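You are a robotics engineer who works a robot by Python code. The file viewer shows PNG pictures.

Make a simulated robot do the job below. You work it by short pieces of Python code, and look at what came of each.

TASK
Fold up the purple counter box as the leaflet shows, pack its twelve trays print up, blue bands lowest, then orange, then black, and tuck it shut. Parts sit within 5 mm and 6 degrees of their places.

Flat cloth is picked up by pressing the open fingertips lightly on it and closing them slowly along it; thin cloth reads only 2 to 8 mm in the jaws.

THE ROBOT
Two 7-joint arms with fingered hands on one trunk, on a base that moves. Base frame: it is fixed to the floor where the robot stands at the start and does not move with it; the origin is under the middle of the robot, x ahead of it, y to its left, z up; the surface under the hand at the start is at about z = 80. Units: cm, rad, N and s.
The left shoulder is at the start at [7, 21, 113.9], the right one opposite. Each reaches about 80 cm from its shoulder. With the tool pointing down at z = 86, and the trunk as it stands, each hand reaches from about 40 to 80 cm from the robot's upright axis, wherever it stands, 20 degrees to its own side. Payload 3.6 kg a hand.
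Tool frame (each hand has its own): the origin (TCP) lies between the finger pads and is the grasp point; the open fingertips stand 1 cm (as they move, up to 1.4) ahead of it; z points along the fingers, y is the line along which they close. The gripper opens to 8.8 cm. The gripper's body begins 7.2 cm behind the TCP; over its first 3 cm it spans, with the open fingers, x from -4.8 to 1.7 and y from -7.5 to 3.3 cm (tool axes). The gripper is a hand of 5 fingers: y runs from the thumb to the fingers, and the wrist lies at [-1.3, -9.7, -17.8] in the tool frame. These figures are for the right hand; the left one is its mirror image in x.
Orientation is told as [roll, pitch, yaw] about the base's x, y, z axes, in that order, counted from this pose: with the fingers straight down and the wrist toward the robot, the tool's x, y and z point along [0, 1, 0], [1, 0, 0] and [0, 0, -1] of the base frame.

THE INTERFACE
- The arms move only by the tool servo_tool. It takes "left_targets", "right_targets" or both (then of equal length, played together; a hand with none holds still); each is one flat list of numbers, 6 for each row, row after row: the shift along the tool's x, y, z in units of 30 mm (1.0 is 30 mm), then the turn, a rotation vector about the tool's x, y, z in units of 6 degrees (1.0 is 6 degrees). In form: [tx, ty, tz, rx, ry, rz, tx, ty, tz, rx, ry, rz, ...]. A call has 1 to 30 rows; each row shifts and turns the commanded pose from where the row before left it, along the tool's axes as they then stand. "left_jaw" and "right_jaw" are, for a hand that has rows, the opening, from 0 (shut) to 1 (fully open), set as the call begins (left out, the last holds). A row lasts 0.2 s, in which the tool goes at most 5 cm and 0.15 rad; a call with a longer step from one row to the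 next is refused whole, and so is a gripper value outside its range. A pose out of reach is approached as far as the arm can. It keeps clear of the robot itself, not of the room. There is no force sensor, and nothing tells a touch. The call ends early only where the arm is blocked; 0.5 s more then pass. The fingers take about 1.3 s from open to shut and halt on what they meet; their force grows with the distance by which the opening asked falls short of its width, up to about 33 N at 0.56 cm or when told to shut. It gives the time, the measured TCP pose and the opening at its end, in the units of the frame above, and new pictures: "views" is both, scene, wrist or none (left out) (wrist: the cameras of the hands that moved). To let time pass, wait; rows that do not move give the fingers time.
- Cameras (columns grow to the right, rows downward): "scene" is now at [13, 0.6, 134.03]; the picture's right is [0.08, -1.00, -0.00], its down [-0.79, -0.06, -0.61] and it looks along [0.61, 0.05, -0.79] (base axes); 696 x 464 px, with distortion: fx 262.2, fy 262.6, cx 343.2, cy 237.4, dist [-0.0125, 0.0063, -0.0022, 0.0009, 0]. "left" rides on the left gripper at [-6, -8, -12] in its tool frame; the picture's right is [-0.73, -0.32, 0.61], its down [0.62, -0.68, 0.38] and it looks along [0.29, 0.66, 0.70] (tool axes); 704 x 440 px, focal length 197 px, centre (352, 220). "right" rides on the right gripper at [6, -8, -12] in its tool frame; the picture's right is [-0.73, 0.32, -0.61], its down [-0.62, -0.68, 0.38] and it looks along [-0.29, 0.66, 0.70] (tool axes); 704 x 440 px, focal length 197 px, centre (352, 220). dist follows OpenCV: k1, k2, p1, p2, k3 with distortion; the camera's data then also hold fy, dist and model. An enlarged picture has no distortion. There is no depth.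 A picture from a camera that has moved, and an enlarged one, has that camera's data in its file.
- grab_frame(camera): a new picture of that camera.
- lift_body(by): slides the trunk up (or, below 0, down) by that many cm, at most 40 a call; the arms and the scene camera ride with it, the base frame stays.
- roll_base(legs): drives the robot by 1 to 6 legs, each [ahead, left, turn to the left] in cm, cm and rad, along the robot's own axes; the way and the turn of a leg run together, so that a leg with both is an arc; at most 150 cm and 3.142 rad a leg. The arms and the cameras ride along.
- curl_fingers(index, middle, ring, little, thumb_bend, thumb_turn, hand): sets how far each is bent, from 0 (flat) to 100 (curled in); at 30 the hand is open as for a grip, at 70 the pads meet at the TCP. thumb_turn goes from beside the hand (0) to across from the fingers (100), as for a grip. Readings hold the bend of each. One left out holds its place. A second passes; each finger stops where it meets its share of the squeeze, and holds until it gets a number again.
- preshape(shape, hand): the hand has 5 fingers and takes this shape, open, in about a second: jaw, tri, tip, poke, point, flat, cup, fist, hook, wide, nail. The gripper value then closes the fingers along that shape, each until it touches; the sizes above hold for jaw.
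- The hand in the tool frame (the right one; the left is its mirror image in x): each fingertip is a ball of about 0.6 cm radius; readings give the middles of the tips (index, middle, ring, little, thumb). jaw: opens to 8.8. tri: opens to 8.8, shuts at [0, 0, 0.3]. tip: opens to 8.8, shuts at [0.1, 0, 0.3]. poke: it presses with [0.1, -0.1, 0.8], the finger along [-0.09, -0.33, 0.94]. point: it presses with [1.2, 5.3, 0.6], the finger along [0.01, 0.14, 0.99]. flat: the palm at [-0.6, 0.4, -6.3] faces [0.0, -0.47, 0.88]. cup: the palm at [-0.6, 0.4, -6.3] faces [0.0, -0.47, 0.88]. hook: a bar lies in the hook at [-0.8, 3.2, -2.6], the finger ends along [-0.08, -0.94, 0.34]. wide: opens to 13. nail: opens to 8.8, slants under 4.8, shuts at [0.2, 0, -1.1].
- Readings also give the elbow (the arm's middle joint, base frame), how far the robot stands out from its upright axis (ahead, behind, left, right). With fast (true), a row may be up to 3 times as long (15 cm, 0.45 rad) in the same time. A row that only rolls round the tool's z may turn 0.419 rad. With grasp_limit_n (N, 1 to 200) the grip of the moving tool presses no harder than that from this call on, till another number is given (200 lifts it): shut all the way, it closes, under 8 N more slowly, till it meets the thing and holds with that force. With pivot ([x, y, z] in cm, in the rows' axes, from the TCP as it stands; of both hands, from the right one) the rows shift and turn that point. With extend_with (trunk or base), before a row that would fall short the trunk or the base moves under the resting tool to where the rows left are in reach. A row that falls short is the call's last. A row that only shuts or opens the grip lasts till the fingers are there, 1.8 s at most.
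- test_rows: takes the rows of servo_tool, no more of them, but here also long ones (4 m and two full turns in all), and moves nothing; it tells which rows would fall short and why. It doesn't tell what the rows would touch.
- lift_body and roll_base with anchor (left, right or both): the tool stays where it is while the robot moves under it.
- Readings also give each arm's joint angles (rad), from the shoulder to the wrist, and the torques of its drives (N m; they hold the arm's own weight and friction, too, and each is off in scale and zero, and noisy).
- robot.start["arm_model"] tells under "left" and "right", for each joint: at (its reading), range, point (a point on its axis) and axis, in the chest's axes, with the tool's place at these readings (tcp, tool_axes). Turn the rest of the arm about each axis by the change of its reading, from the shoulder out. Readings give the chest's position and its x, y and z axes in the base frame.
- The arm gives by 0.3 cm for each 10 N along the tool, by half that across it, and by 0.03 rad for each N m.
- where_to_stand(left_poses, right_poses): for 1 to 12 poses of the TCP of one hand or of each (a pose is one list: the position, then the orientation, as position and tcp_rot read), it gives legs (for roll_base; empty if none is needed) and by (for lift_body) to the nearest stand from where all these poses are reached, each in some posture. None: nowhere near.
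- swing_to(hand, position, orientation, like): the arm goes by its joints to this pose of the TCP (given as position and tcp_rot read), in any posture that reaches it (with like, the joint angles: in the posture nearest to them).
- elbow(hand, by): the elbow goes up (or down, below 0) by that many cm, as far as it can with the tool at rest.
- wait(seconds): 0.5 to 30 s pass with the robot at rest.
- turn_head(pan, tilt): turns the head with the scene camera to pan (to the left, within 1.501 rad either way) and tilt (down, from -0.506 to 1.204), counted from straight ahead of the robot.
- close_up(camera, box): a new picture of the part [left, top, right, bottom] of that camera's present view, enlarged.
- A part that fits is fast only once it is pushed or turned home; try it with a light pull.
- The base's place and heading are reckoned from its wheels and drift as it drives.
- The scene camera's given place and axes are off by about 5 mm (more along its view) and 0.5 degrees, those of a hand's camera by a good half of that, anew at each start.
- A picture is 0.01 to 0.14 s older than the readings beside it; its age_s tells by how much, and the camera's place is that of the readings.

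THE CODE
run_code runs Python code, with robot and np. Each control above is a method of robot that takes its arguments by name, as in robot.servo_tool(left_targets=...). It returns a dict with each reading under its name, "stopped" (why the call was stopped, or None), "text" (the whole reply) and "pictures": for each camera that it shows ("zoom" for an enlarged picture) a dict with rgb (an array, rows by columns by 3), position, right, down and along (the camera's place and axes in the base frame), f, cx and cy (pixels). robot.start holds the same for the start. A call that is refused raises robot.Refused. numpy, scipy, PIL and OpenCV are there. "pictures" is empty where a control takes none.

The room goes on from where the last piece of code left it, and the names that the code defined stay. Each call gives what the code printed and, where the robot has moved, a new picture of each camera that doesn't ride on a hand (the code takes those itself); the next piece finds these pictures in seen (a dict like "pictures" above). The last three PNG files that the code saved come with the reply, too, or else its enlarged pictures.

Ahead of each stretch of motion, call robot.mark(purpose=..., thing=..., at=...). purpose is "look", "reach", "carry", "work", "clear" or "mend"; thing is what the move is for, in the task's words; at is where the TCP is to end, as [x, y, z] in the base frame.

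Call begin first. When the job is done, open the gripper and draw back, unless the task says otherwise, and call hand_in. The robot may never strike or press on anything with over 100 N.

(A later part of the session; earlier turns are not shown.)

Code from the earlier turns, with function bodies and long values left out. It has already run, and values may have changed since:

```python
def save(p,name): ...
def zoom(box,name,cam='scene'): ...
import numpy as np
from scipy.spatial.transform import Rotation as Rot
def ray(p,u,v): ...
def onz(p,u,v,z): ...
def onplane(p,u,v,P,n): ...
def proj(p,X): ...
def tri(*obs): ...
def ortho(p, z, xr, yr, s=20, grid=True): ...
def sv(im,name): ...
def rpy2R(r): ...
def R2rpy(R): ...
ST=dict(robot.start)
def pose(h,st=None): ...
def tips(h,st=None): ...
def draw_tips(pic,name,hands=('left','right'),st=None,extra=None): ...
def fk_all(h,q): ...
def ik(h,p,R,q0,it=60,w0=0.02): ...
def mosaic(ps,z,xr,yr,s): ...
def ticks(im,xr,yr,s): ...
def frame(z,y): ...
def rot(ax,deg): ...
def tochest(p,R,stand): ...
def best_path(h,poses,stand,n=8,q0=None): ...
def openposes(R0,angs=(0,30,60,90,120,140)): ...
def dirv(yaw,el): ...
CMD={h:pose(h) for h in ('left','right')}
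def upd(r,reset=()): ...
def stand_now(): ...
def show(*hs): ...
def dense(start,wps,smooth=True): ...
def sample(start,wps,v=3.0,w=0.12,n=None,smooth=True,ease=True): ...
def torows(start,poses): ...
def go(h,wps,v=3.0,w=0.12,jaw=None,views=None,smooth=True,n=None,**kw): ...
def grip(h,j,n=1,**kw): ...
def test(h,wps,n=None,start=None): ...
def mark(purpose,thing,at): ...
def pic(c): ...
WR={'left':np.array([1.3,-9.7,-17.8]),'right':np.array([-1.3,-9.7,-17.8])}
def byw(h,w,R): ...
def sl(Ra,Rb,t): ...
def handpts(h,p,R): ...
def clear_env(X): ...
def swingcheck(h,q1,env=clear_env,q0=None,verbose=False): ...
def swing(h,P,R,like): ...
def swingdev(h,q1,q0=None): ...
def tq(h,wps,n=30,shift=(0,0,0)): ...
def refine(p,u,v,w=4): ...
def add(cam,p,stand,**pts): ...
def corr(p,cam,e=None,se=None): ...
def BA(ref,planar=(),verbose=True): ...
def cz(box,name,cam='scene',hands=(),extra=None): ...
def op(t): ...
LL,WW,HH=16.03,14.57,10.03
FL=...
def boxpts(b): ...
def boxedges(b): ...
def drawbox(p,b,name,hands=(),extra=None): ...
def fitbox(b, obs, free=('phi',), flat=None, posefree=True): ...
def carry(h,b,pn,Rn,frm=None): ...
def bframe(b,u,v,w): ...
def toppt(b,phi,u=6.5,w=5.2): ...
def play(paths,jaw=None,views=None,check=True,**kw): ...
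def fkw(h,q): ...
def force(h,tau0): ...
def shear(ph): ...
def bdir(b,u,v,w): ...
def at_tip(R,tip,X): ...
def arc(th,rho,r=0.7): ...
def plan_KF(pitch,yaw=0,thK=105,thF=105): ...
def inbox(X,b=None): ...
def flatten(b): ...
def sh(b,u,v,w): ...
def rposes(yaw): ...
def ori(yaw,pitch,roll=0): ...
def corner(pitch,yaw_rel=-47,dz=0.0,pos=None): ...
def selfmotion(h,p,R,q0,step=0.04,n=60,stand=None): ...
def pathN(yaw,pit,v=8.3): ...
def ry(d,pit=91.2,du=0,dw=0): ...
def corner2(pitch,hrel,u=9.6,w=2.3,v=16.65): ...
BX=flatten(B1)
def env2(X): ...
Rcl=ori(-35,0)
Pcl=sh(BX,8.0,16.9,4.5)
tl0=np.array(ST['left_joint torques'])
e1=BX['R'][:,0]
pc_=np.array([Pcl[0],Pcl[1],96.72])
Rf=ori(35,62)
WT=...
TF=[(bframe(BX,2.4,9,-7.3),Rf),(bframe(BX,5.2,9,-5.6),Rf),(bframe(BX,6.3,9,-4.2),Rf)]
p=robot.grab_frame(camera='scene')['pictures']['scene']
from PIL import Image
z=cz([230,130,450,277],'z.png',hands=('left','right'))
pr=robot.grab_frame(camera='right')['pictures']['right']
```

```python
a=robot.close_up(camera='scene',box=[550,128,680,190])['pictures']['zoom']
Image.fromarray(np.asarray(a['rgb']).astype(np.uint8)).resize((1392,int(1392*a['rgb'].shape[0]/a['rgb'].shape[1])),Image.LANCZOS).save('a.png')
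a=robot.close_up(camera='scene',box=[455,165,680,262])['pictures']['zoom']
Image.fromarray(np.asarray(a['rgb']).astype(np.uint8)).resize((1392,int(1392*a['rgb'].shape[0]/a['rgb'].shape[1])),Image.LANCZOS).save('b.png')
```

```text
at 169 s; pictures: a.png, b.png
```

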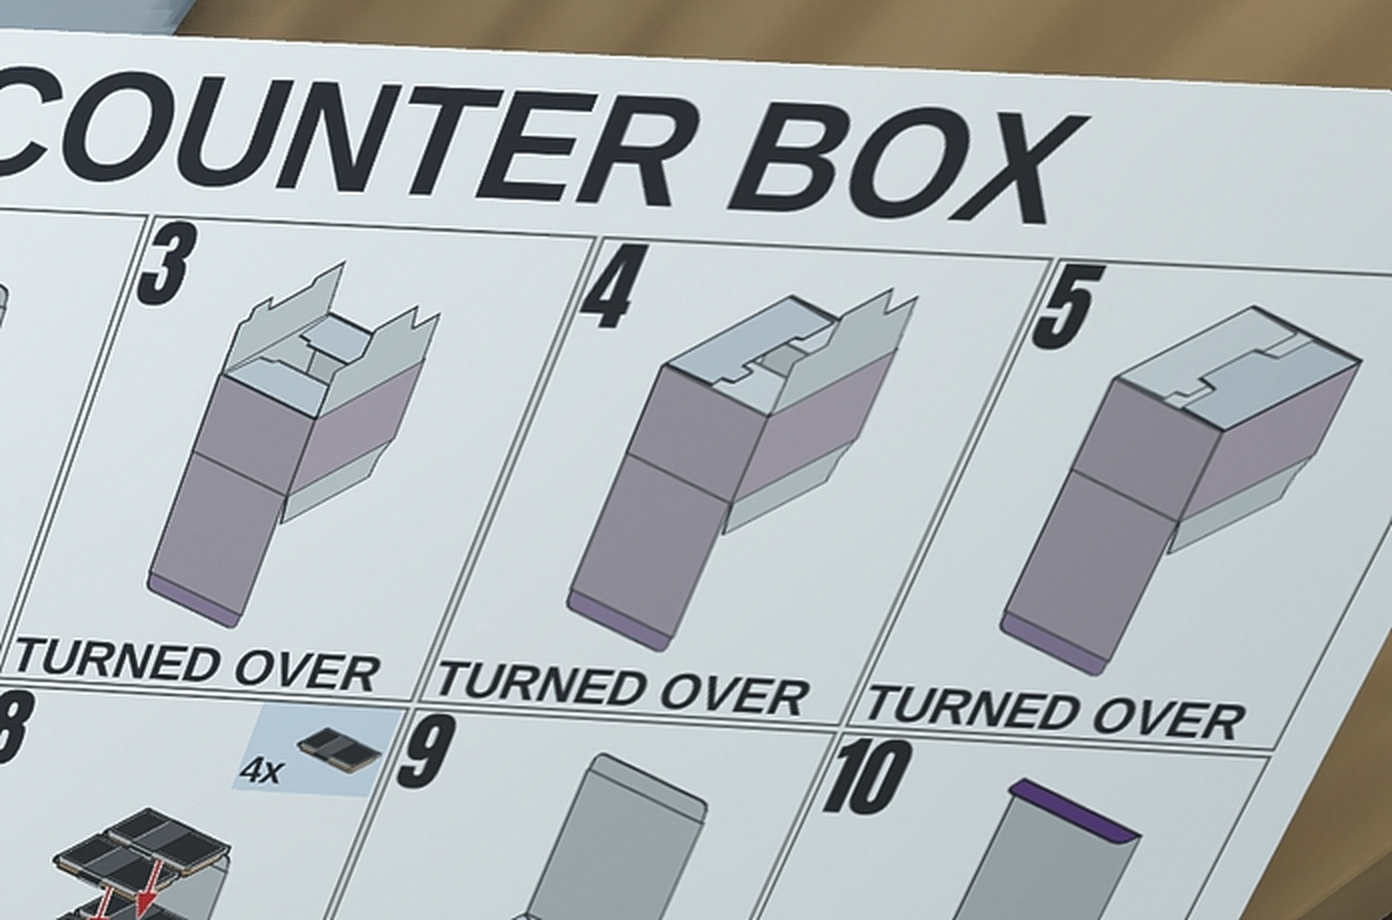

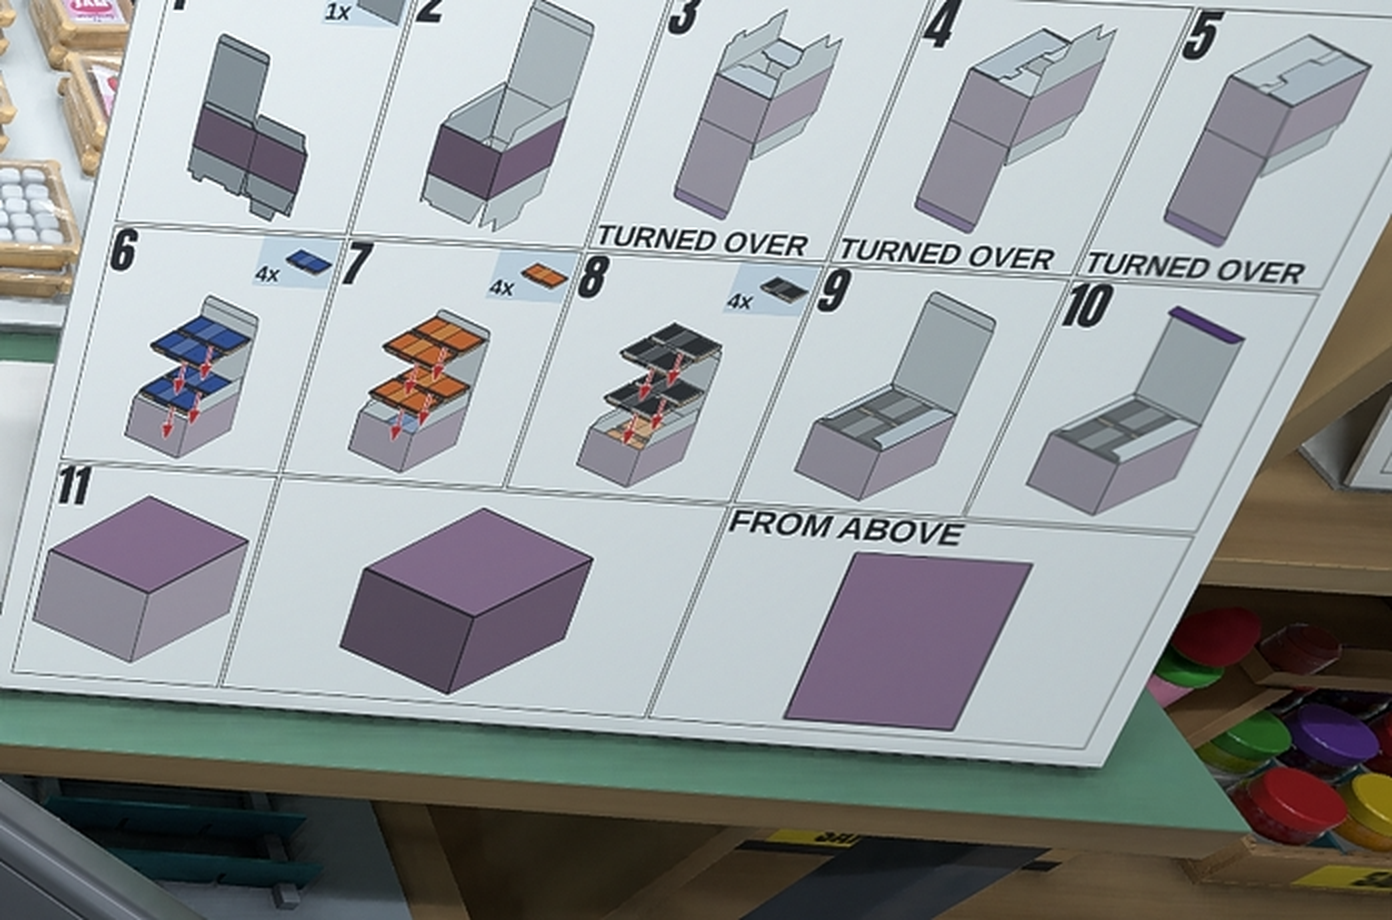

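```python
q0=np.array(ST['right_joint angles']); S=stand_now()
def leafd(X):
    X=np.atleast_2d(X); e=np.array([14.9,0,25.6]); n=np.linalg.norm(e); e=e/n; d=X-[35,0,81]; s=np.clip(d@e,0,n); q=np.array([35,0,81.])+s[:,None]*e; q[:,1]=np.clip(X[:,1],-45,-2.5)
    return np.linalg.norm(X-q,axis=1).min()
for hd in (50,60,68,76,84):
  for pit in (62,70,78):
    R=ori(hd,pit); p=bframe(BX,9.5,8,-0.9)
    q,ep,er,m,pts=ik('right',*tochest(p,R,S),q0)
    _,_,W=fkw('right',q); cam=p+R@[6,-8,-12]
    print(hd,pit,'err %.1f %.1f m %.2f'%(ep,er,m),q,'cam',cam,'wr',W[5],'leaf %.1f'%leafd(np.vstack([W[5],W[6],(W[5]+W[3])/2])),'elb',W[3])
```

```text
50 62 err 0.0 0.0 m 0.24 [ 1.08  0.49 -1.72  1.48 -1.59 -0.59  2.76] cam [27.27 19.34 86.62] wr [29.04 10.16 87.85] leaf 15.3 elb [ 14.64 -12.19 100.08]
50 70 err 0.0 0.0 m 0.13 [ 1.15  0.43 -1.9   1.38 -1.61 -0.87  2.87] cam [27.48 19.6  84.64] wr [29.19 10.33 85.03] leaf 14.6 elb [ 15.92 -10.34 100.94]
50 78 err 0.0 0.0 m 0.05 [ 1.14  0.35 -1.99  1.26 -1.64 -1.09  2.95] cam [27.88 20.07 82.72] wr [29.58 10.8  82.27] leaf 14.4 elb [ 16.33  -8.14 100.22]
60 62 err 0.4 8.1 m 0.00 [ 1.42  0.36 -2.25  1.36 -1.57 -0.9   3.  ] cam [28.71 17.05 86.62] wr [32.03  8.32 87.88] leaf 12.4 elb [ 18.72  -8.82 107.52]
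60 70 err 0.5 9.8 m 0.00 [ 1.37  0.3  -2.29  1.26 -1.57 -1.09  3.  ] cam [28.88 17.34 84.64] wr [32.14  8.5  85.08] leaf 11.9 elb [ 18.75  -7.21 105.82]
60 78 err 0.7 12.1 m 0.00 [ 1.3   0.24 -2.31  1.13 -1.58 -1.27  3.  ] cam [29.19 17.87 82.72] wr [32.44  9.02 82.35] leaf 11.9 elb [ 18.5   -5.36 103.68]
68 62 err 1.2 21.5 m 0.00 [ 1.53  0.22 -2.51  1.24 -1.58 -1.09  3.  ] cam [30.15 15.42 86.62] wr [34.61  7.21 88.08] leaf 10.5 elb [ 19.99  -5.33 110.1 ]
68 70 err 1.2 21.9 m 0.00 [ 1.44  0.2  -2.49  1.13 -1.58 -1.24  3.  ] cam [30.27 15.73 84.64] wr [34.69  7.38 85.27] leaf 10.2 elb [ 19.68  -4.52 107.39]
68 78 err 1.3 23.6 m 0.00 [ 1.33  0.16 -2.45  0.99 -1.59 -1.38  3.  ] cam [30.5  16.3  82.72] wr [34.9   7.91 82.55] leaf 10.4 elb [ 19.06  -3.31 104.45]
76 62 err 2.4 32.1 m 0.00 [ 1.53  0.16 -2.57  1.1  -1.67 -1.2   3.  ] cam [31.79 14.01 86.62] wr [37.25  7.27 88.91] leaf 10.0 elb [ 20.28  -3.43 110.22]
76 70 err 2.1 32.8 m 0.00 [ 1.44  0.13 -2.57  0.98 -1.64 -1.34  3.  ] cam [31.87 14.33 84.64] wr [37.33  7.07 85.87] leaf 9.6 elb [ 19.88  -2.59 107.28]
76 78 err 2.3 35.7 m 0.00 [ 1.32  0.1  -2.52  0.81 -1.68 -1.41  3.  ] cam [32.02 14.93 82.72] wr [37.61  7.   82.96] leaf 9.6 elb [ 18.98  -1.71 103.78]
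84 62 err 4.2 42.0 m 0.00 [ 1.51  0.11 -2.57  0.96 -1.77 -1.29  3.  ] cam [33.62 12.83 86.62] wr [39.7   7.6  89.85] leaf 10.1 elb [ 20.32  -2.06 109.53]
84 70 err 3.4 43.7 m 0.00 [ 1.4   0.08 -2.57  0.8  -1.75 -1.41  3.  ] cam [33.65 13.17 84.64] wr [39.93  7.   86.64] leaf 9.6 elb [ 19.71  -1.2  106.14]
84 78 err 4.4 51.1 m 0.00 [ 1.25  0.04 -2.52  0.54 -1.82 -1.41  3.  ] cam [33.72 13.78 82.72] wr [40.72  6.1  84.02] leaf 9.3 elb [ 18.34   0.21 101.93]
at 169 s; pictures: none, as the robot has not moved
```

```python
from matplotlib.path import Path as MPath
```

```text
Traceback (most recent call last):
  File "code106", line 1, in <module>
    from matplotlib.path import Path as MPath
ModuleNotFoundError: No module named 'matplotlib'
at 169 s; pictures: none, as the robot has not moved
```

```python
def handsph(g,h='right',gt=None):
    gt=g if gt is None else gt
    S_=[];N_=[]
    def seg(a,b,ra,rb,nm,n=5):
        for t in np.linspace(0,1,n): S_.append(np.r_[np.array(a)*(1-t)+np.array(b)*t,ra*(1-t)+rb*t]); N_.append(nm+('' if t==0 else '+'))
    for nm,xt,xm,zt in (('idx',0.5,1.0,0.28),('mid',-0.95,-0.6,0.36),('ring',-2.28,-2.2,0.03),('lit',-3.6,-3.8,-1.2)):
        pip=[(xt+xm)/2,0.6*g+2.4,-3.2+(zt<-1)*-0.8]
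        seg([xt,g,zt],pip,0.6,0.8,nm); seg(pip,[xm,2.3,-6.5],0.8,1.0,nm+'P')
    ip=[0,-0.7*gt-1.3,-2.6]; seg([0,-gt,0.2],ip,0.62,0.9,'th'); seg(ip,[0,-3,-7.5],0.9,1.5,'thP')
    for x in (-3.6,-2,-0.6,0.8):
        for y in (-3,-1,1): S_.append([x,y,-7.6+0.53*(y-0.4),1.2]); N_.append('palm')
    S_.append([6,-8,-12,2.5]); N_.append('cam'); S_.append([-1.3,-9.7,-17.8,5]); N_.append('wrist'); S_.append([-1.3,-6,-12,3.3]); N_.append('cuff')
    S_=np.array(S_,float)
    if h=='left': S_[:,0]*=-1
    return S_,N_
def polydist2(P,poly):
    poly=np.array(poly); a=poly; b=np.roll(poly,-1,0); d=b-a
    t=np.clip(((P[:,None]-a)*d).sum(2)/(d*d).sum(1),0,1); D=np.linalg.norm(P[:,None]-a-t[...,None]*d,axis=2).min(1)
    x,y=P[:,0:1],P[:,1:2]; cond=(a[:,1]>y)!=(b[:,1]>y); xi=a[:,0]+(y-a[:,1])*d[:,0]/np.where(d[:,1]==0,1e-9,d[:,1])
    ins=(cond&(x<xi)).sum(1)%2==1; return np.where(ins,0,D)
CN={'A':np.array([0,0,0.]),'B':np.array([WW,0,0.]),'C':np.array([WW,LL,0.]),'D':np.array([0,LL,0.])}
def flapgap(f,th,Y,r):
    k1,k2,top,poly=FL[f]; u=CN[k2]-CN[k1]; u/=np.linalg.norm(u); ez=np.array([0,0,1.]); inw=np.cross(ez,u); t=np.radians(th); out=ez if top else -ez
    dv=np.cos(t)*out+np.sin(t)*inw; nn=-np.sin(t)*out+np.cos(t)*inw; D=Y-CN[k1]-top*HH*ez
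    n_=D@nn; g=np.hypot(polydist2(np.stack([D@u,D@dv],1),poly),n_)-r; i=g.argmin(); return g[i],i,n_[i]
def simflaps(poses,gs,b,flaps='KFNT',h='right',rest=dict(K=47,F=55,N=50,T=48,w=48,n=48,l=60),every=10):
    A={f:float(b[f]) for f in flaps}
    for j,((p,R),g) in enumerate(zip(poses,gs)):
        Sp,Nm=handsph(g,h); Y=inbox(p+Sp[:,:3]@R.T,b); s=''
        for f in flaps:
            while A[f]>rest[f] and flapgap(f,A[f]-0.5,Y,Sp[:,3])[0]>0: A[f]-=0.5
            gp,i,n_=flapgap(f,A[f],Y,Sp[:,3]); k=0; sg=-np.sign(n_)
            while gp<0 and k<60 and A[f]<92: A[f]+=sg*0.5; gp,i,n_=flapgap(f,A[f],Y,Sp[:,3]); k+=1
            if k>25: print('  JUMP',j,f,Nm[i])
            s+=' %s %3.0f %s%-5s%4.1f |'%(f,A[f],'o' if n_<0 else 'I',Nm[i],gp)
        if j%every==0 or j==len(poses)-1:
            X=p+Sp[:,:3]@R.T; on=X[:,0]>32.5-Sp[:,3]
            print(j,s,'idx',Y[0].round(1),'th',Y[40].round(1),'tbl %.1f'%((X[on,2]-Sp[on,3]).min()-80))
    return A
def Rb(rho,alpha,beta):
    # palm-down facing the bottom; roll rho (fingers toward T), alpha (wrist toward tool +x), beta (thumb lags)
    return BX['R']@rot([0,0,1],rho)@rot([1,0,0],beta)@rot([0,1,0],-alpha)
print(BX['R'].T@pose('right')[1], inbox(tips('right')))
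for rho,al,be in ((30,25,0),(51,25,0),(51,15,0),(30,25,20)):
    R=Rb(rho,al,be); p=bframe(BX,7.2,8,-0.9); q,ep,er,m,pts=ik('right',*tochest(p,R,S),q0); _,_,W=fkw('right',q)
    print(rho,al,be,'err %.1f %.1f m %.2f'%(ep,er,m),q,'cam',p+R@[6,-8,-12],'wr',W[5],'elb',W[3],'th',inbox(p+R@[0,-5,0]))
```

```text
[[ 0.66 -0.15 -0.74]
 [ 0.    0.98 -0.2 ]
 [ 0.75  0.13  0.64]] [[ 0.68 14.7  -5.71]
 [-0.38 14.77 -6.74]
 [-0.99 14.9  -8.  ]
 [-1.11 15.26 -9.7 ]
 [ 1.1   9.55 -6.84]]
30 25 0 err 0.0 0.0 m 0.04 [ 0.8   0.36 -1.44  1.33 -1.58 -0.84  2.96] cam [27.98 22.66 86.38] wr [27.5  13.93 82.85] elb [11.44 -8.18 93.31] th [ 9.7   3.67 -0.9 ]
51 25 0 err 0.0 0.0 m 0.43 [ 0.28  0.03 -0.52  1.51 -0.81 -0.09  1.76] cam [28.24 22.57 91.18] wr [26.41 14.36 86.9 ] elb [ 0.77  0.38 84.91] th [11.09  4.85 -0.9 ]
51 15 0 err 2.7 10.9 m 0.00 [ 0.56  0.35 -1.03  1.4  -1.66 -0.43  3.  ] cam [28.56 20.62 89.93] wr [27.85 11.4  84.2 ] elb [ 6.97 -8.41 89.52] th [11.09  4.85 -0.9 ]
30 25 20 err 0.0 0.0 m 0.24 [ 0.74  0.44 -1.18  1.47 -1.58 -0.28  2.76] cam [28.72 19.98 89.26] wr [29.58 10.63 88.28] elb [ 10.17 -10.71  93.19] th [ 9.55  3.93 -2.61]
at 169 s; pictures: none, as the robot has not moved
```

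```python
def bp(u,v,w,rho,al,be): return (bframe(BX,u,v,w),Rb(rho,al,be))
WP=[bp(1.7,11.3,-8.2,10,42,14),bp(0.7,9.8,-8.8,24,29,20),bp(1.5,8.7,-6.4,28,28,22),bp(5.0,8.2,-5.5,30,30,22),bp(7.4,8.0,-4.7,36,33,19),bp(7.3,7.8,-2.7,44,35,5),bp(7.0,7.8,-1.5,50,35,0)]
ps=sample(pose('right'),WP,n=90,ease=False); gs=np.minimum(5,2.65+np.arange(90)*0.14)
b=dict(BX,T=4.0)
A=simflaps(ps+[bp(7.0,7.8,w,50,35,0) for w in np.linspace(-1.5,-0.7,9)],list(gs)+[5]*9,b,every=4)
print(tq('right',WP+[bp(7.0,7.8,-0.2,50,35,0)]))
```

```text
0  K  47 Ith    5.6 | F  55 oidx   3.5 | N  50 oidxP+ 5.7 | T   1 Iidx   0.0 | idx [ 0.7 14.7 -5.9] th [ 1.3  9.6 -7.1] tbl 1.5
4  K  47 Ith    5.3 | F  55 oidx   4.0 | N  50 oidxP+ 6.2 | T   1 Iidx   0.4 | idx [ 1.1 14.9 -6.4] th [ 1.8  8.7 -7.9] tbl 1.8
8  K  47 oth    5.3 | F  55 oidx   4.3 | N  50 oidxP+ 6.5 | T   1 Iidx   0.7 | idx [ 1.2 15.  -6.6] th [ 2.2  7.8 -8.7] tbl 2.1
12  K  47 oth    5.3 | F  55 oidx   4.4 | N  50 oidxP+ 6.9 | T   1 Iidx   0.6 | idx [ 1.1 15.2 -6.7] th [ 2.3  7.  -9.2] tbl 2.5
16  K  47 oth    5.4 | F  55 oidx   4.6 | N  50 oidxP+ 7.4 | T   1 Iidx   0.3 | idx [ 0.7 15.5 -6.7] th [ 2.5  6.3 -9.6] tbl 2.9
20  K  47 oth    5.5 | F  55 oidx   4.6 | N  50 Ith    7.6 | T   1 Iidx   0.1 | idx [ 0.3 15.3 -6.7] th [ 2.5  6.  -9.8] tbl 3.3
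24  K  47 oth    5.6 | F  55 oidx   4.6 | N  50 Ith    7.7 | T   1 oidx   0.1 | idx [ 0.  15.1 -6.8] th [  2.5   5.9 -10. ] tbl 3.7
28  K  47 oth    5.7 | F  55 oidx   4.6 | N  50 Ith    7.8 | T   1 oidx   0.2 | idx [-0.3 14.8 -6.8] th [  2.5   5.8 -10.1] tbl 4.1
32  K  47 oth    5.8 | F  55 oidx   4.6 | N  50 Ith    7.9 | T   1 oidx   0.4 | idx [-0.6 14.5 -6.7] th [  2.5   5.6 -10.3] tbl 4.4
36  K  47 oth    5.9 | F  55 oidx   4.5 | N  50 oth    7.9 | T   1 oidx   0.5 | idx [-0.9 14.1 -6.6] th [  2.5   5.4 -10.3] tbl 4.6
40  K  47 oth    4.9 | F  55 oidx   3.3 | N  50 Ith    6.9 | T   2 oidx+  0.1 | idx [-0.7 13.4 -5.5] th [ 3.   4.9 -9.4] tbl 4.3
44  K  47 oth    3.5 | F  55 oidx   1.9 | N  50 Ith    5.6 | T  11 oidx+  0.0 | idx [-0.3 12.8 -4.1] th [ 3.6  4.5 -8.1] tbl 3.9
48  K  47 oth    2.9 | F  55 oidx   0.6 | N  50 Ith    4.2 | T  24 oidx+  0.0 | idx [ 0.9 12.5 -3.5] th [ 5.   4.3 -7.5] tbl 3.7
52  K  47 oth    2.8 | F  56 oidx   0.0 | N  50 oth    2.9 | T  44 oidx   0.0 | idx [ 2.3 12.3 -3.3] th [ 6.5  4.1 -7.4] tbl 3.6
56  K  47 oth    2.4 | F  60 oidx   0.0 | N  50 oth    1.7 | T  58 oidx   0.0 | idx [ 3.6 12.1 -3. ] th [ 8.1  4.1 -7. ] tbl 3.5
60  K  47 oth    1.9 | F  64 oidx   0.0 | N  50 oth    1.2 | T  66 oidx   0.0 | idx [ 4.8 11.9 -2.8] th [ 9.8  4.1 -6.4] tbl 3.5
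64  K  47 oth    1.2 | F  67 oidx   0.0 | N  50 oth    1.0 | T  70 oidx   0.0 | idx [ 4.9 11.8 -2.4] th [10.3  4.  -5.7] tbl 3.5
68  K  47 oth    0.5 | F  70 oidx   0.0 | N  50 oth    0.6 | T  72 oidx   0.0 | idx [ 4.8 11.7 -2.3] th [10.5  4.  -5. ] tbl 3.5
72  K  49 oth    0.0 | F  72 oidx   0.0 | N  50 oth    0.1 | T  72 oidx   0.0 | idx [ 4.5 11.7 -2.1] th [10.6  4.  -4.4] tbl 3.5
76  K  55 oth    0.0 | F  74 oidx   0.0 | N  54 oth    0.0 | T  73 oidx   0.0 | idx [ 4.3 11.6 -1.9] th [10.7  4.1 -3.7] tbl 3.5
80  K  62 oth    0.0 | F  76 oidx   0.0 | N  60 oth    0.0 | T  74 oidx   0.0 | idx [ 4.1 11.5 -1.8] th [10.7  4.1 -3. ] tbl 3.6
84  K  70 oth    0.0 | F  80 oidx   0.0 | N  68 oth    0.0 | T  78 oidx   0.0 | idx [ 3.8 11.4 -1.4] th [10.8  4.3 -2.3] tbl 3.7
88  K  79 oth    0.0 | F  85 oidx   0.0 | N  77 oth    0.0 | T  82 oidx   0.0 | idx [ 3.4 11.2 -1.1] th [10.8  4.5 -1.5] tbl 3.9
92  K  84 oth    0.0 | F  88 oidx   0.0 | N  83 oth    0.0 | T  87 oidx   0.0 | idx [ 3.3 11.2 -0.8] th [10.8  4.5 -1.1] tbl 3.9
96  K  89 oth    0.0 | F  92 oidx  -0.0 | N  89 oth    0.0 | T  92 oidx  -0.1 | idx [ 3.3 11.2 -0.4] th [10.8  4.5 -0.7] tbl 3.9
98  K  91 oth    0.0 | F  92 oidx  -0.2 | N  92 oth    0.0 | T  92 oidx  -0.3 | idx [ 3.3 11.2 -0.2] th [10.8  4.5 -0.5] tbl 3.9
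every row is in reach
at 169 s; pictures: scene
```

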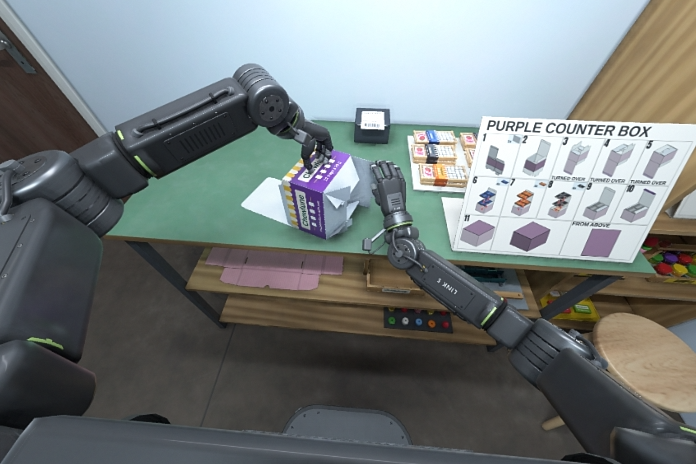

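```python
WP=[bp(1.8,11.3,-8.8,10,42,14),bp(0.5,9.8,-9.5,24,29,20),bp(1.2,8.8,-6.6,28,28,22),bp(5.0,8.3,-5.6,30,30,22),bp(7.4,7.9,-4.8,36,33,19),bp(7.3,7.8,-2.9,44,35,4),bp(7.05,8.0,-1.9,51,35,-2.6)]
ps=sample(pose('right'),WP,n=90,ease=False); gs=np.minimum(5,2.65+np.arange(90)*0.14)
A=simflaps(ps,gs,dict(BX,T=2.0),every=11)
pr_=sample(CMD['right'],WP,v=2.2,w=0.09); n=len(pr_)
pl_=sample(CMD['left'],[(CMD['left'][0]+[0,0,-0.45],CMD['left'][1])],n=6)
mark('work','bottom flaps of the purple counter box',WP[-1][0])
r=play({'right':pr_,'left':pl_},jaw={'right':1.0})
show(); print(n,force('left',tl0),inbox(tips('right')))
z=cz([230,130,450,277],'z.png',hands=('right',))
sv(np.asarray(pic('right')['rgb']),'r.png')
```

```text
0  K  47 Ith    5.7 | F  55 oidx   3.6 | N  50 oidxP+ 5.7 | T   2 Iidx   0.0 | idx [ 0.8 14.7 -6. ] th [ 1.3  9.6 -7.1] tbl 1.5
11  K  47 oth    5.9 | F  55 oidx   4.9 | N  50 oidxP+ 7.3 | T   2 Iidx   1.1 | idx [ 1.2 15.1 -7.3] th [ 2.4  7.2 -9.8] tbl 2.4
22  K  47 oth    6.3 | F  55 oidx   5.2 | N  50 oth    8.2 | T   2 oidx   0.8 | idx [ 0.1 15.1 -7.5] th [  2.5   5.9 -10.7] tbl 3.6
33  K  47 oth    6.6 | F  55 oidx   5.1 | N  50 oth    8.5 | T   2 oidx   1.1 | idx [-1.  14.2 -7.4] th [  2.3   5.5 -11. ] tbl 4.6
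44  K  47 oth    3.3 | F  55 oidx   1.8 | N  50 Ith    5.4 | T  12 oidx+  0.0 | idx [-0.3 12.7 -3.9] th [ 3.7  4.5 -7.9] tbl 3.9
55  K  47 oth    2.5 | F  59 oidx   0.0 | N  50 oth    1.7 | T  58 oidx   0.0 | idx [ 3.7 12.1 -3.1] th [ 8.2  4.1 -7. ] tbl 3.5
66  K  47 oth    0.6 | F  68 oidx   0.0 | N  50 oth    0.7 | T  70 oidx   0.0 | idx [ 4.8 11.7 -2.4] th [10.5  4.  -5.2] tbl 3.4
77  K  58 oth    0.0 | F  72 oidx   0.0 | N  57 oth    0.0 | T  71 oidx   0.0 | idx [ 4.1 11.6 -2.1] th [10.7  4.1 -3.3] tbl 3.5
88  K  78 oth    0.0 | F  78 oidx   0.0 | N  75 oth    0.0 | T  74 oidx   0.0 | idx [ 3.4 11.4 -1.6] th [10.8  4.7 -1.7] tbl 4.1
89  K  80 oth    0.0 | F  78 oidx   0.0 | N  77 oth    0.0 | T  74 oidx   0.0 | idx [ 3.3 11.4 -1.6] th [10.9  4.8 -1.5] tbl 4.2
Traceback (most recent call last):
  File "code109", line 7, in <module>
    r=play({'right':pr_,'left':pl_},jaw={'right':1.0})
  File "code40", line 10, in play
    if 'fall short' in t: raise RuntimeError(t[:500])
                          ^^^^^^^^^^^^^^^^^^^^^^^^^^^
RuntimeError: right hand would fall short: row 8 (row 8: joint 7 at its end (1 is at the shoulder); short by 0.5 cm and 0.017 rad; another posture of the arm reaches the last pose; with extend_with the robot looks for a place from which the rows are in reach)
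left fingertips at the last pose, as now bent (base frame): [[45.9, 29.4, 96.0], [46.7, 30.5, 96.0], [47.6, 31.6, 96.3], [48.4, 32.6, 97.3], [42.6, 32.2, 96.1]]
right fingertips at the last pose, as now bent (base frame): [[45.0, 24.1, 90.1], [45.5, 23.1
at 169 s; pictures: scene
```

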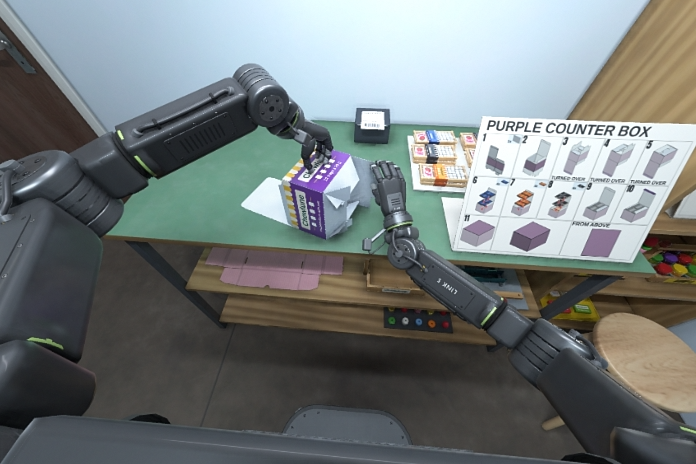

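```python
def track(h,poses,q=None,stand=None):
    q=np.array(ST[h+'_joint angles']) if q is None else np.array(q); stand=stand or stand_now(); out=[]
    for p,R in poses:
        pc,Rc_=tochest(p,R,stand)
        for k in range(5):
            a_,b_,pts,axs=fk_all(h,q); e=np.r_[(pc-a_)/30,Rot.from_matrix(Rc_@b_.T).as_rotvec()]; J=np.vstack([np.cross(axs,a_-pts).T/30,axs.T])
            q=q+J.T@np.linalg.solve(J@J.T+1e-4*np.eye(6),e)
        out.append(q.copy())
    return np.array(out)
for da,dr in ((0,0),(5,0),(5,-6),(8,-4)):
    WP=[bp(1.8,11.3,-8.8,10,44,14),bp(0.5,9.8,-9.5,22+dr,30+da,20),bp(1.1,8.7,-6.6,26+dr,29+da,22),bp(5.0,8.3,-5.6,29+dr/2,32+da,22),bp(7.4,7.9,-4.8,36,35+da,19),bp(7.3,7.8,-2.9,44,36+da,4),bp(7.05,8.0,-1.9,51,36+da,-2.6)]
    pr_=sample(CMD['right'],WP,v=2.2,w=0.09); Q_=track('right',pr_)
    print(da,dr,len(pr_),Q_[:,6].round(2),Q_[-1])
    print(robot.test_rows(right_targets=torows(CMD['right'],pr_+[bp(7.05,8,-0.1,51,36+da,-2.6)]))['text'].split('\n')[0][:150])
```

```text
0 0 17 [2.35 2.39 2.49 2.61 2.78 2.97 3.07 3.03 2.64 2.05 2.03 2.04 2.08 2.12 2.15 2.15 2.15] [ 0.51  0.29 -0.98  1.61 -0.91 -0.65  2.15]
every row is in reach
5 0 17 [2.35 2.39 2.44 2.51 2.6  2.72 2.66 2.34 2.1  2.   1.93 1.97 2.01 2.06 2.08 2.08 2.09] [ 0.59  0.31 -1.08  1.63 -0.81 -0.8   2.09]
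every row is in reach
5 -6 16 [2.34 2.39 2.49 2.64 2.79 2.75 2.47 2.   1.91 1.86 1.88 1.93 1.97 2.   2.01 2.01] [ 0.53  0.27 -0.99  1.63 -0.82 -0.74  2.01]
every row is in reach
8 -4 16 [2.34 2.39 2.44 2.51 2.57 2.49 2.13 1.95 1.86 1.81 1.84 1.89 1.93 1.96 1.97 1.97] [ 0.56  0.27 -1.03  1.64 -0.78 -0.82  1.97]
every row is in reach
at 169 s; pictures: scene
```

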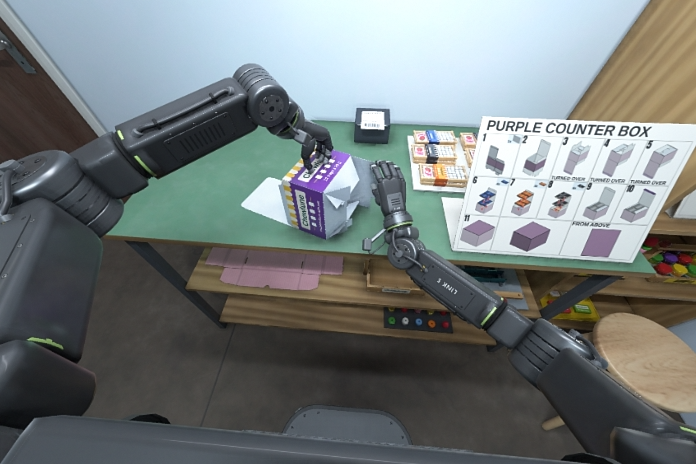

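```python
WP=[bp(1.8,11.3,-8.8,10,44,14),bp(0.2,9.8,-9.5,22,34,20),bp(0.8,8.7,-6.6,26,33,22),bp(5.0,8.3,-5.6,29,35,22),bp(7.4,7.9,-4.8,36,37,19),bp(7.3,7.8,-2.9,44,37,4),bp(7.05,8.0,-1.9,51,37,-2.6)]
ps=sample(pose('right'),WP,n=90,ease=False); gs=np.minimum(5,2.65+np.arange(90)*0.14)
A=simflaps(ps,gs,dict(BX,T=2.0),every=6)
pr_=sample(CMD['right'],WP,v=2.0,w=0.08); n=len(pr_)
assert A['T']>65 and A['N']>70 and A['K']>70
pl_=sample(CMD['left'],[(CMD['left'][0]+[0,0,-0.45],CMD['left'][1])],n=6)
mark('work','bottom flaps of the purple counter box',WP[-1][0])
r=play({'right':pr_,'left':pl_},jaw={'right':1.0})
show(); print(n,force('left',tl0),inbox(tips('right')))
z=cz([230,130,450,277],'z.png',hands=('right',))
sv(np.asarray(pic('right')['rgb']),'r.png')
```

```text
0  K  47 Ith    5.7 | F  55 oidx   3.6 | N  50 oidxP+ 5.7 | T   2 Iidx   0.0 | idx [ 0.8 14.7 -6. ] th [ 1.3  9.6 -7.2] tbl 1.5
6  K  47 oth    5.8 | F  55 oidx   4.5 | N  50 oidxP+ 6.7 | T   2 Iidx   1.0 | idx [ 1.3 14.8 -7.1] th [ 2.2  8.1 -9. ] tbl 2.0
12  K  47 oth    6.0 | F  55 oidx   4.9 | N  50 oidxP+ 7.4 | T   2 Iidx   1.0 | idx [ 1.  15.  -7.4] th [  2.4   6.9 -10. ] tbl 2.7
18  K  47 oth    6.3 | F  55 oidx   5.2 | N  50 oth    8.3 | T   2 oidx   0.8 | idx [ 0.1 15.2 -7.5] th [  2.3   5.9 -10.6] tbl 3.4
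24  K  47 oth    6.5 | F  55 oidx   5.3 | N  50 oth    8.6 | T   2 oidx   1.0 | idx [-0.6 14.7 -7.5] th [  2.    5.7 -10.9] tbl 4.1
30  K  47 oth    6.6 | F  55 oidx   5.2 | N  50 oth    8.8 | T   2 oidx   1.3 | idx [-1.2 14.1 -7.3] th [  1.9   5.4 -11.1] tbl 4.6
36  K  47 oth    4.7 | F  55 oidx   3.3 | N  50 Ith    7.3 | T   2 oidx+  0.1 | idx [-1.1 13.1 -5.3] th [ 2.4  4.6 -9.2] tbl 4.1
42  K  47 oth    3.1 | F  55 oidx   1.4 | N  50 Ith    5.2 | T  20 oidx+  0.0 | idx [ 0.  12.6 -3.6] th [ 3.8  4.3 -7.7] tbl 3.7
48  K  47 oth    2.9 | F  55 oidx   0.1 | N  50 oth    3.2 | T  42 oidx   0.0 | idx [ 2.2 12.4 -3.4] th [ 6.2  4.2 -7.5] tbl 3.6
54  K  47 oth    2.3 | F  60 oidx   0.0 | N  50 oth    1.5 | T  60 oidx   0.0 | idx [ 4.1 12.  -3. ] th [ 8.7  4.  -6.9] tbl 3.5
60  K  47 oth    1.5 | F  66 oidx   0.0 | N  50 oth    1.2 | T  68 oidx   0.0 | idx [ 4.9 11.7 -2.6] th [10.2  4.  -6. ] tbl 3.4
66  K  47 oth    0.5 | F  69 oidx   0.0 | N  50 oth    0.6 | T  70 oidx   0.0 | idx [ 4.7 11.7 -2.3] th [10.5  4.  -5. ] tbl 3.4
72  K  51 oth    0.0 | F  71 oidx   0.0 | N  51 oth    0.0 | T  71 oidx   0.0 | idx [ 4.4 11.6 -2.2] th [10.6  4.  -4. ] tbl 3.4
78  K  60 oth    0.0 | F  73 oidx   0.0 | N  59 oth    0.0 | T  71 oidx   0.0 | idx [ 4.  11.5 -2. ] th [10.7  4.1 -3.1] tbl 3.6
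84  K  71 oth    0.0 | F  76 oidx   0.0 | N  68 oth    0.0 | T  72 oidx   0.0 | idx [ 3.6 11.4 -1.8] th [10.8  4.4 -2.2] tbl 3.9
89  K  80 oth    0.0 | F  78 oidx   0.0 | N  77 oth    0.0 | T  74 oidx   0.0 | idx [ 3.3 11.3 -1.6] th [10.9  4.8 -1.5] tbl 4.2
left p [44.39 30.81 97.15] z [ 0. -0. -1.] y [ 0.82 -0.57  0.  ] err [-0.05 -0.15  0.88] 0.3deg gap 3.35 q [ 1.44  0.64 -1.35  1.54  1.27 -1.09  0.31]
right p [43.23 24.44 88.3 ] z [ 0.67  0.59 -0.44] y [ 0.7  -0.33  0.63] err [ 0.23 -0.21  0.25] 0.3deg gap 8.26 q [ 0.58  0.33 -1.06  1.62 -0.88 -0.73  2.19]
19 [  0.15  -0.53 -16.64] [[ 3.01 11.61 -1.8 ]
 [ 2.32 10.68 -2.59]
 [ 1.74  9.93 -3.66]
 [ 1.96  9.71 -5.66]
 [10.67  4.95 -1.7 ]]
at 174 s; pictures: scene, z.png, r.png
```

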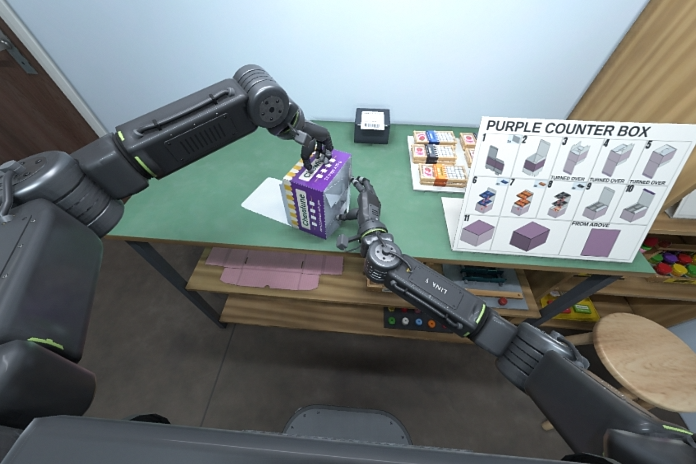

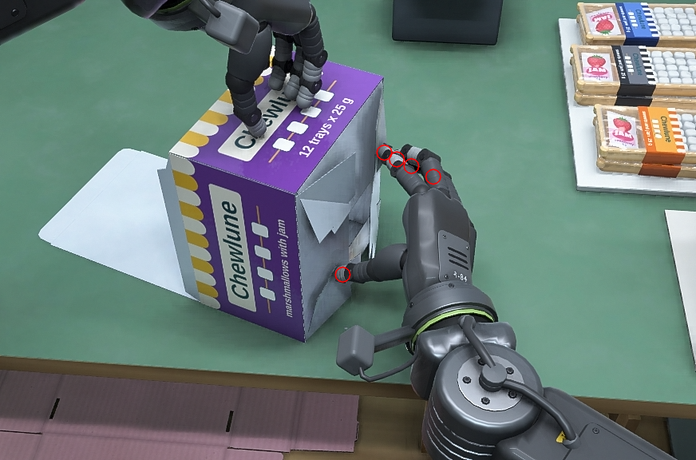

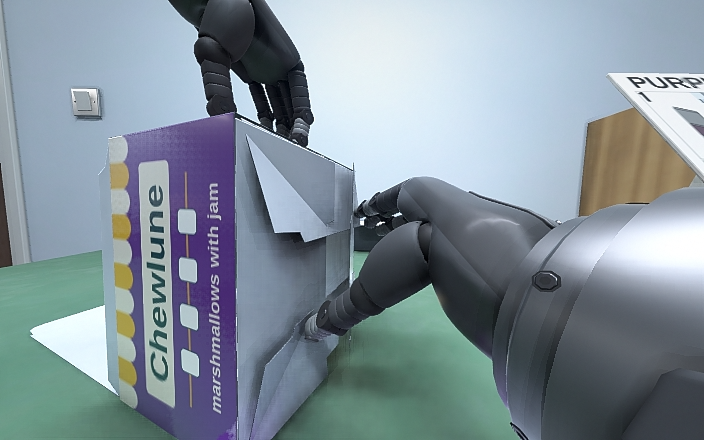

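```python
tr0=np.array(ST['right_joint torques'])
mark('work','bottom flaps of the purple counter box',bframe(BX,7.2,7.8,-0.3))
def press(w,n,u=7.3,v=7.75,be=-2.0):
    go('right',[bp(u,v,w,51,37,be)],n=n)
    T_=inbox(tips('right')); print('w',w,'F',(force('right',tr0)@BX['R']).round(1),'L',force('left',tl0).round(1),'idx',T_[0],'th',T_[4],ST['time'])
press(-0.5,5)
press(-0.1,2)
z=cz([230,130,450,277],'z.png',hands=('right',))
sv(np.asarray(pic('right')['rgb']),'r.png')
```

```text
w -0.5 F [-0.3 -2.1  6.8] L [ -0.9  -1.1 -16.2] idx [ 3.49 11.39 -0.6 ] th [11.04  4.77 -0.62] 176.1
w -0.1 F [-3.  -0.7 11.3] L [ -0.2  -4.7 -16.6] idx [ 4.04 10.73  0.03] th [10.82  5.   -0.36] 177.5
at 178 s; pictures: scene, z.png, r.png
```

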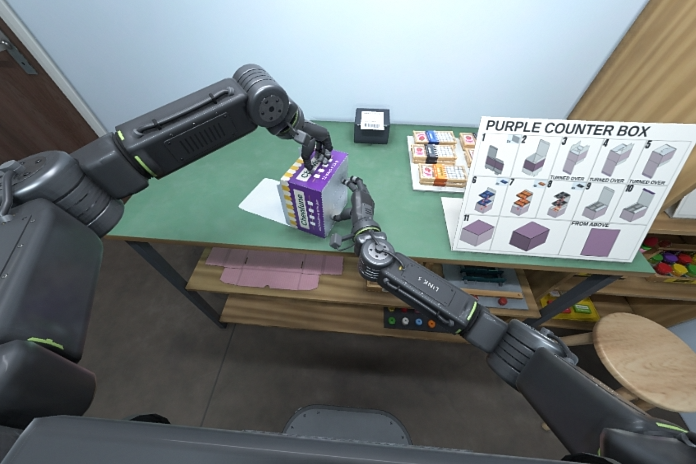

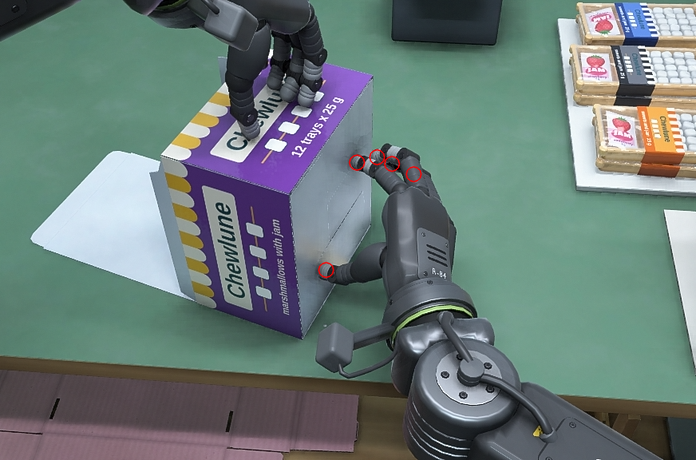

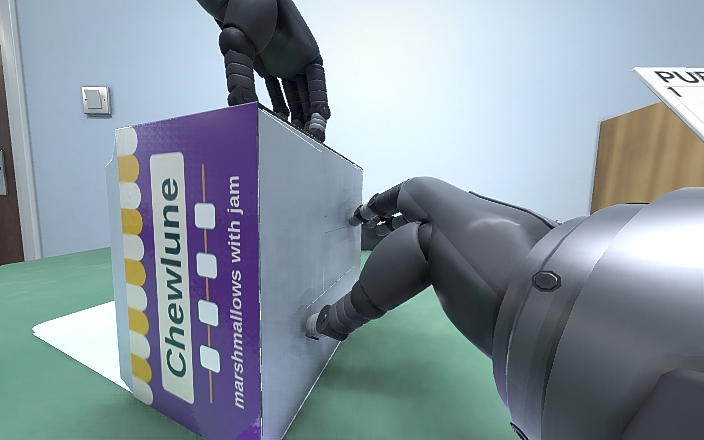

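```python
z1=cz([220,90,420,440],'r.png',cam='right')
z2=cz([300,150,380,245],'z.png')
print(ST['right_bend'],ST['right_fingertips'])
```

```text
[39.0, 30.0, 30.0, 30.0, 38.0, 100.0] [[0.49, 3.95, 0.58], [-0.94, 5.0, 0.29], [-2.34, 5.02, 0.0], [-3.57, 4.81, -1.59], [-0.07, -4.9, 0.08]]
at 181 s; pictures: r.png, z.png
```

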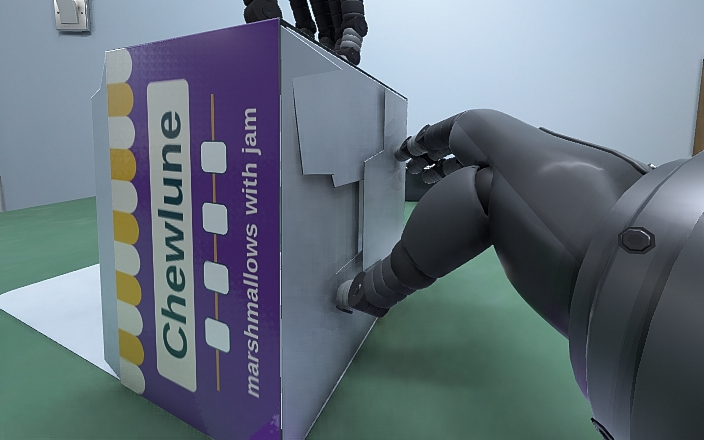

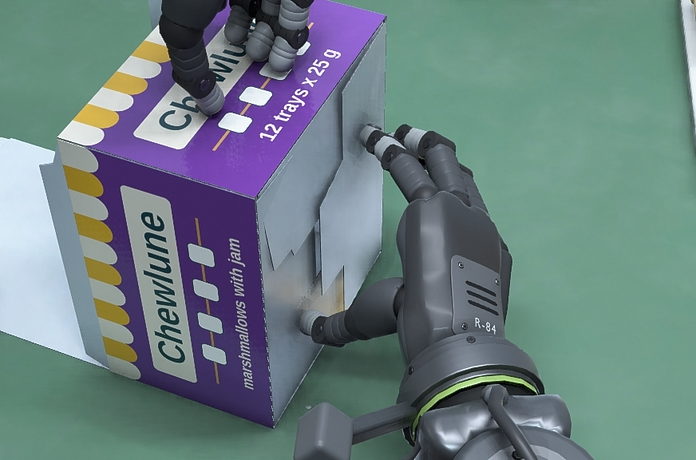

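```python
zt=cz([400,122,490,198],'a.png')
im=Image.open('a.png'); im.resize((im.width*2,im.height*2),Image.LANCZOS).save('a.png')
zl=cz([572,178,662,216],'b.png')
im=Image.open('b.png'); im.resize((im.width*2,im.height*2),Image.LANCZOS).save('b.png')
zl2=cz([465,176,575,214],'c.png')
im=Image.open('c.png'); im.resize((im.width*2,im.height*2),Image.LANCZOS).save('c.png')
print(zt['rgb'].shape,zl['rgb'].shape)
```

```text
(460, 696, 3) (460, 696, 3)
at 185 s; pictures: a.png, b.png, c.png
```

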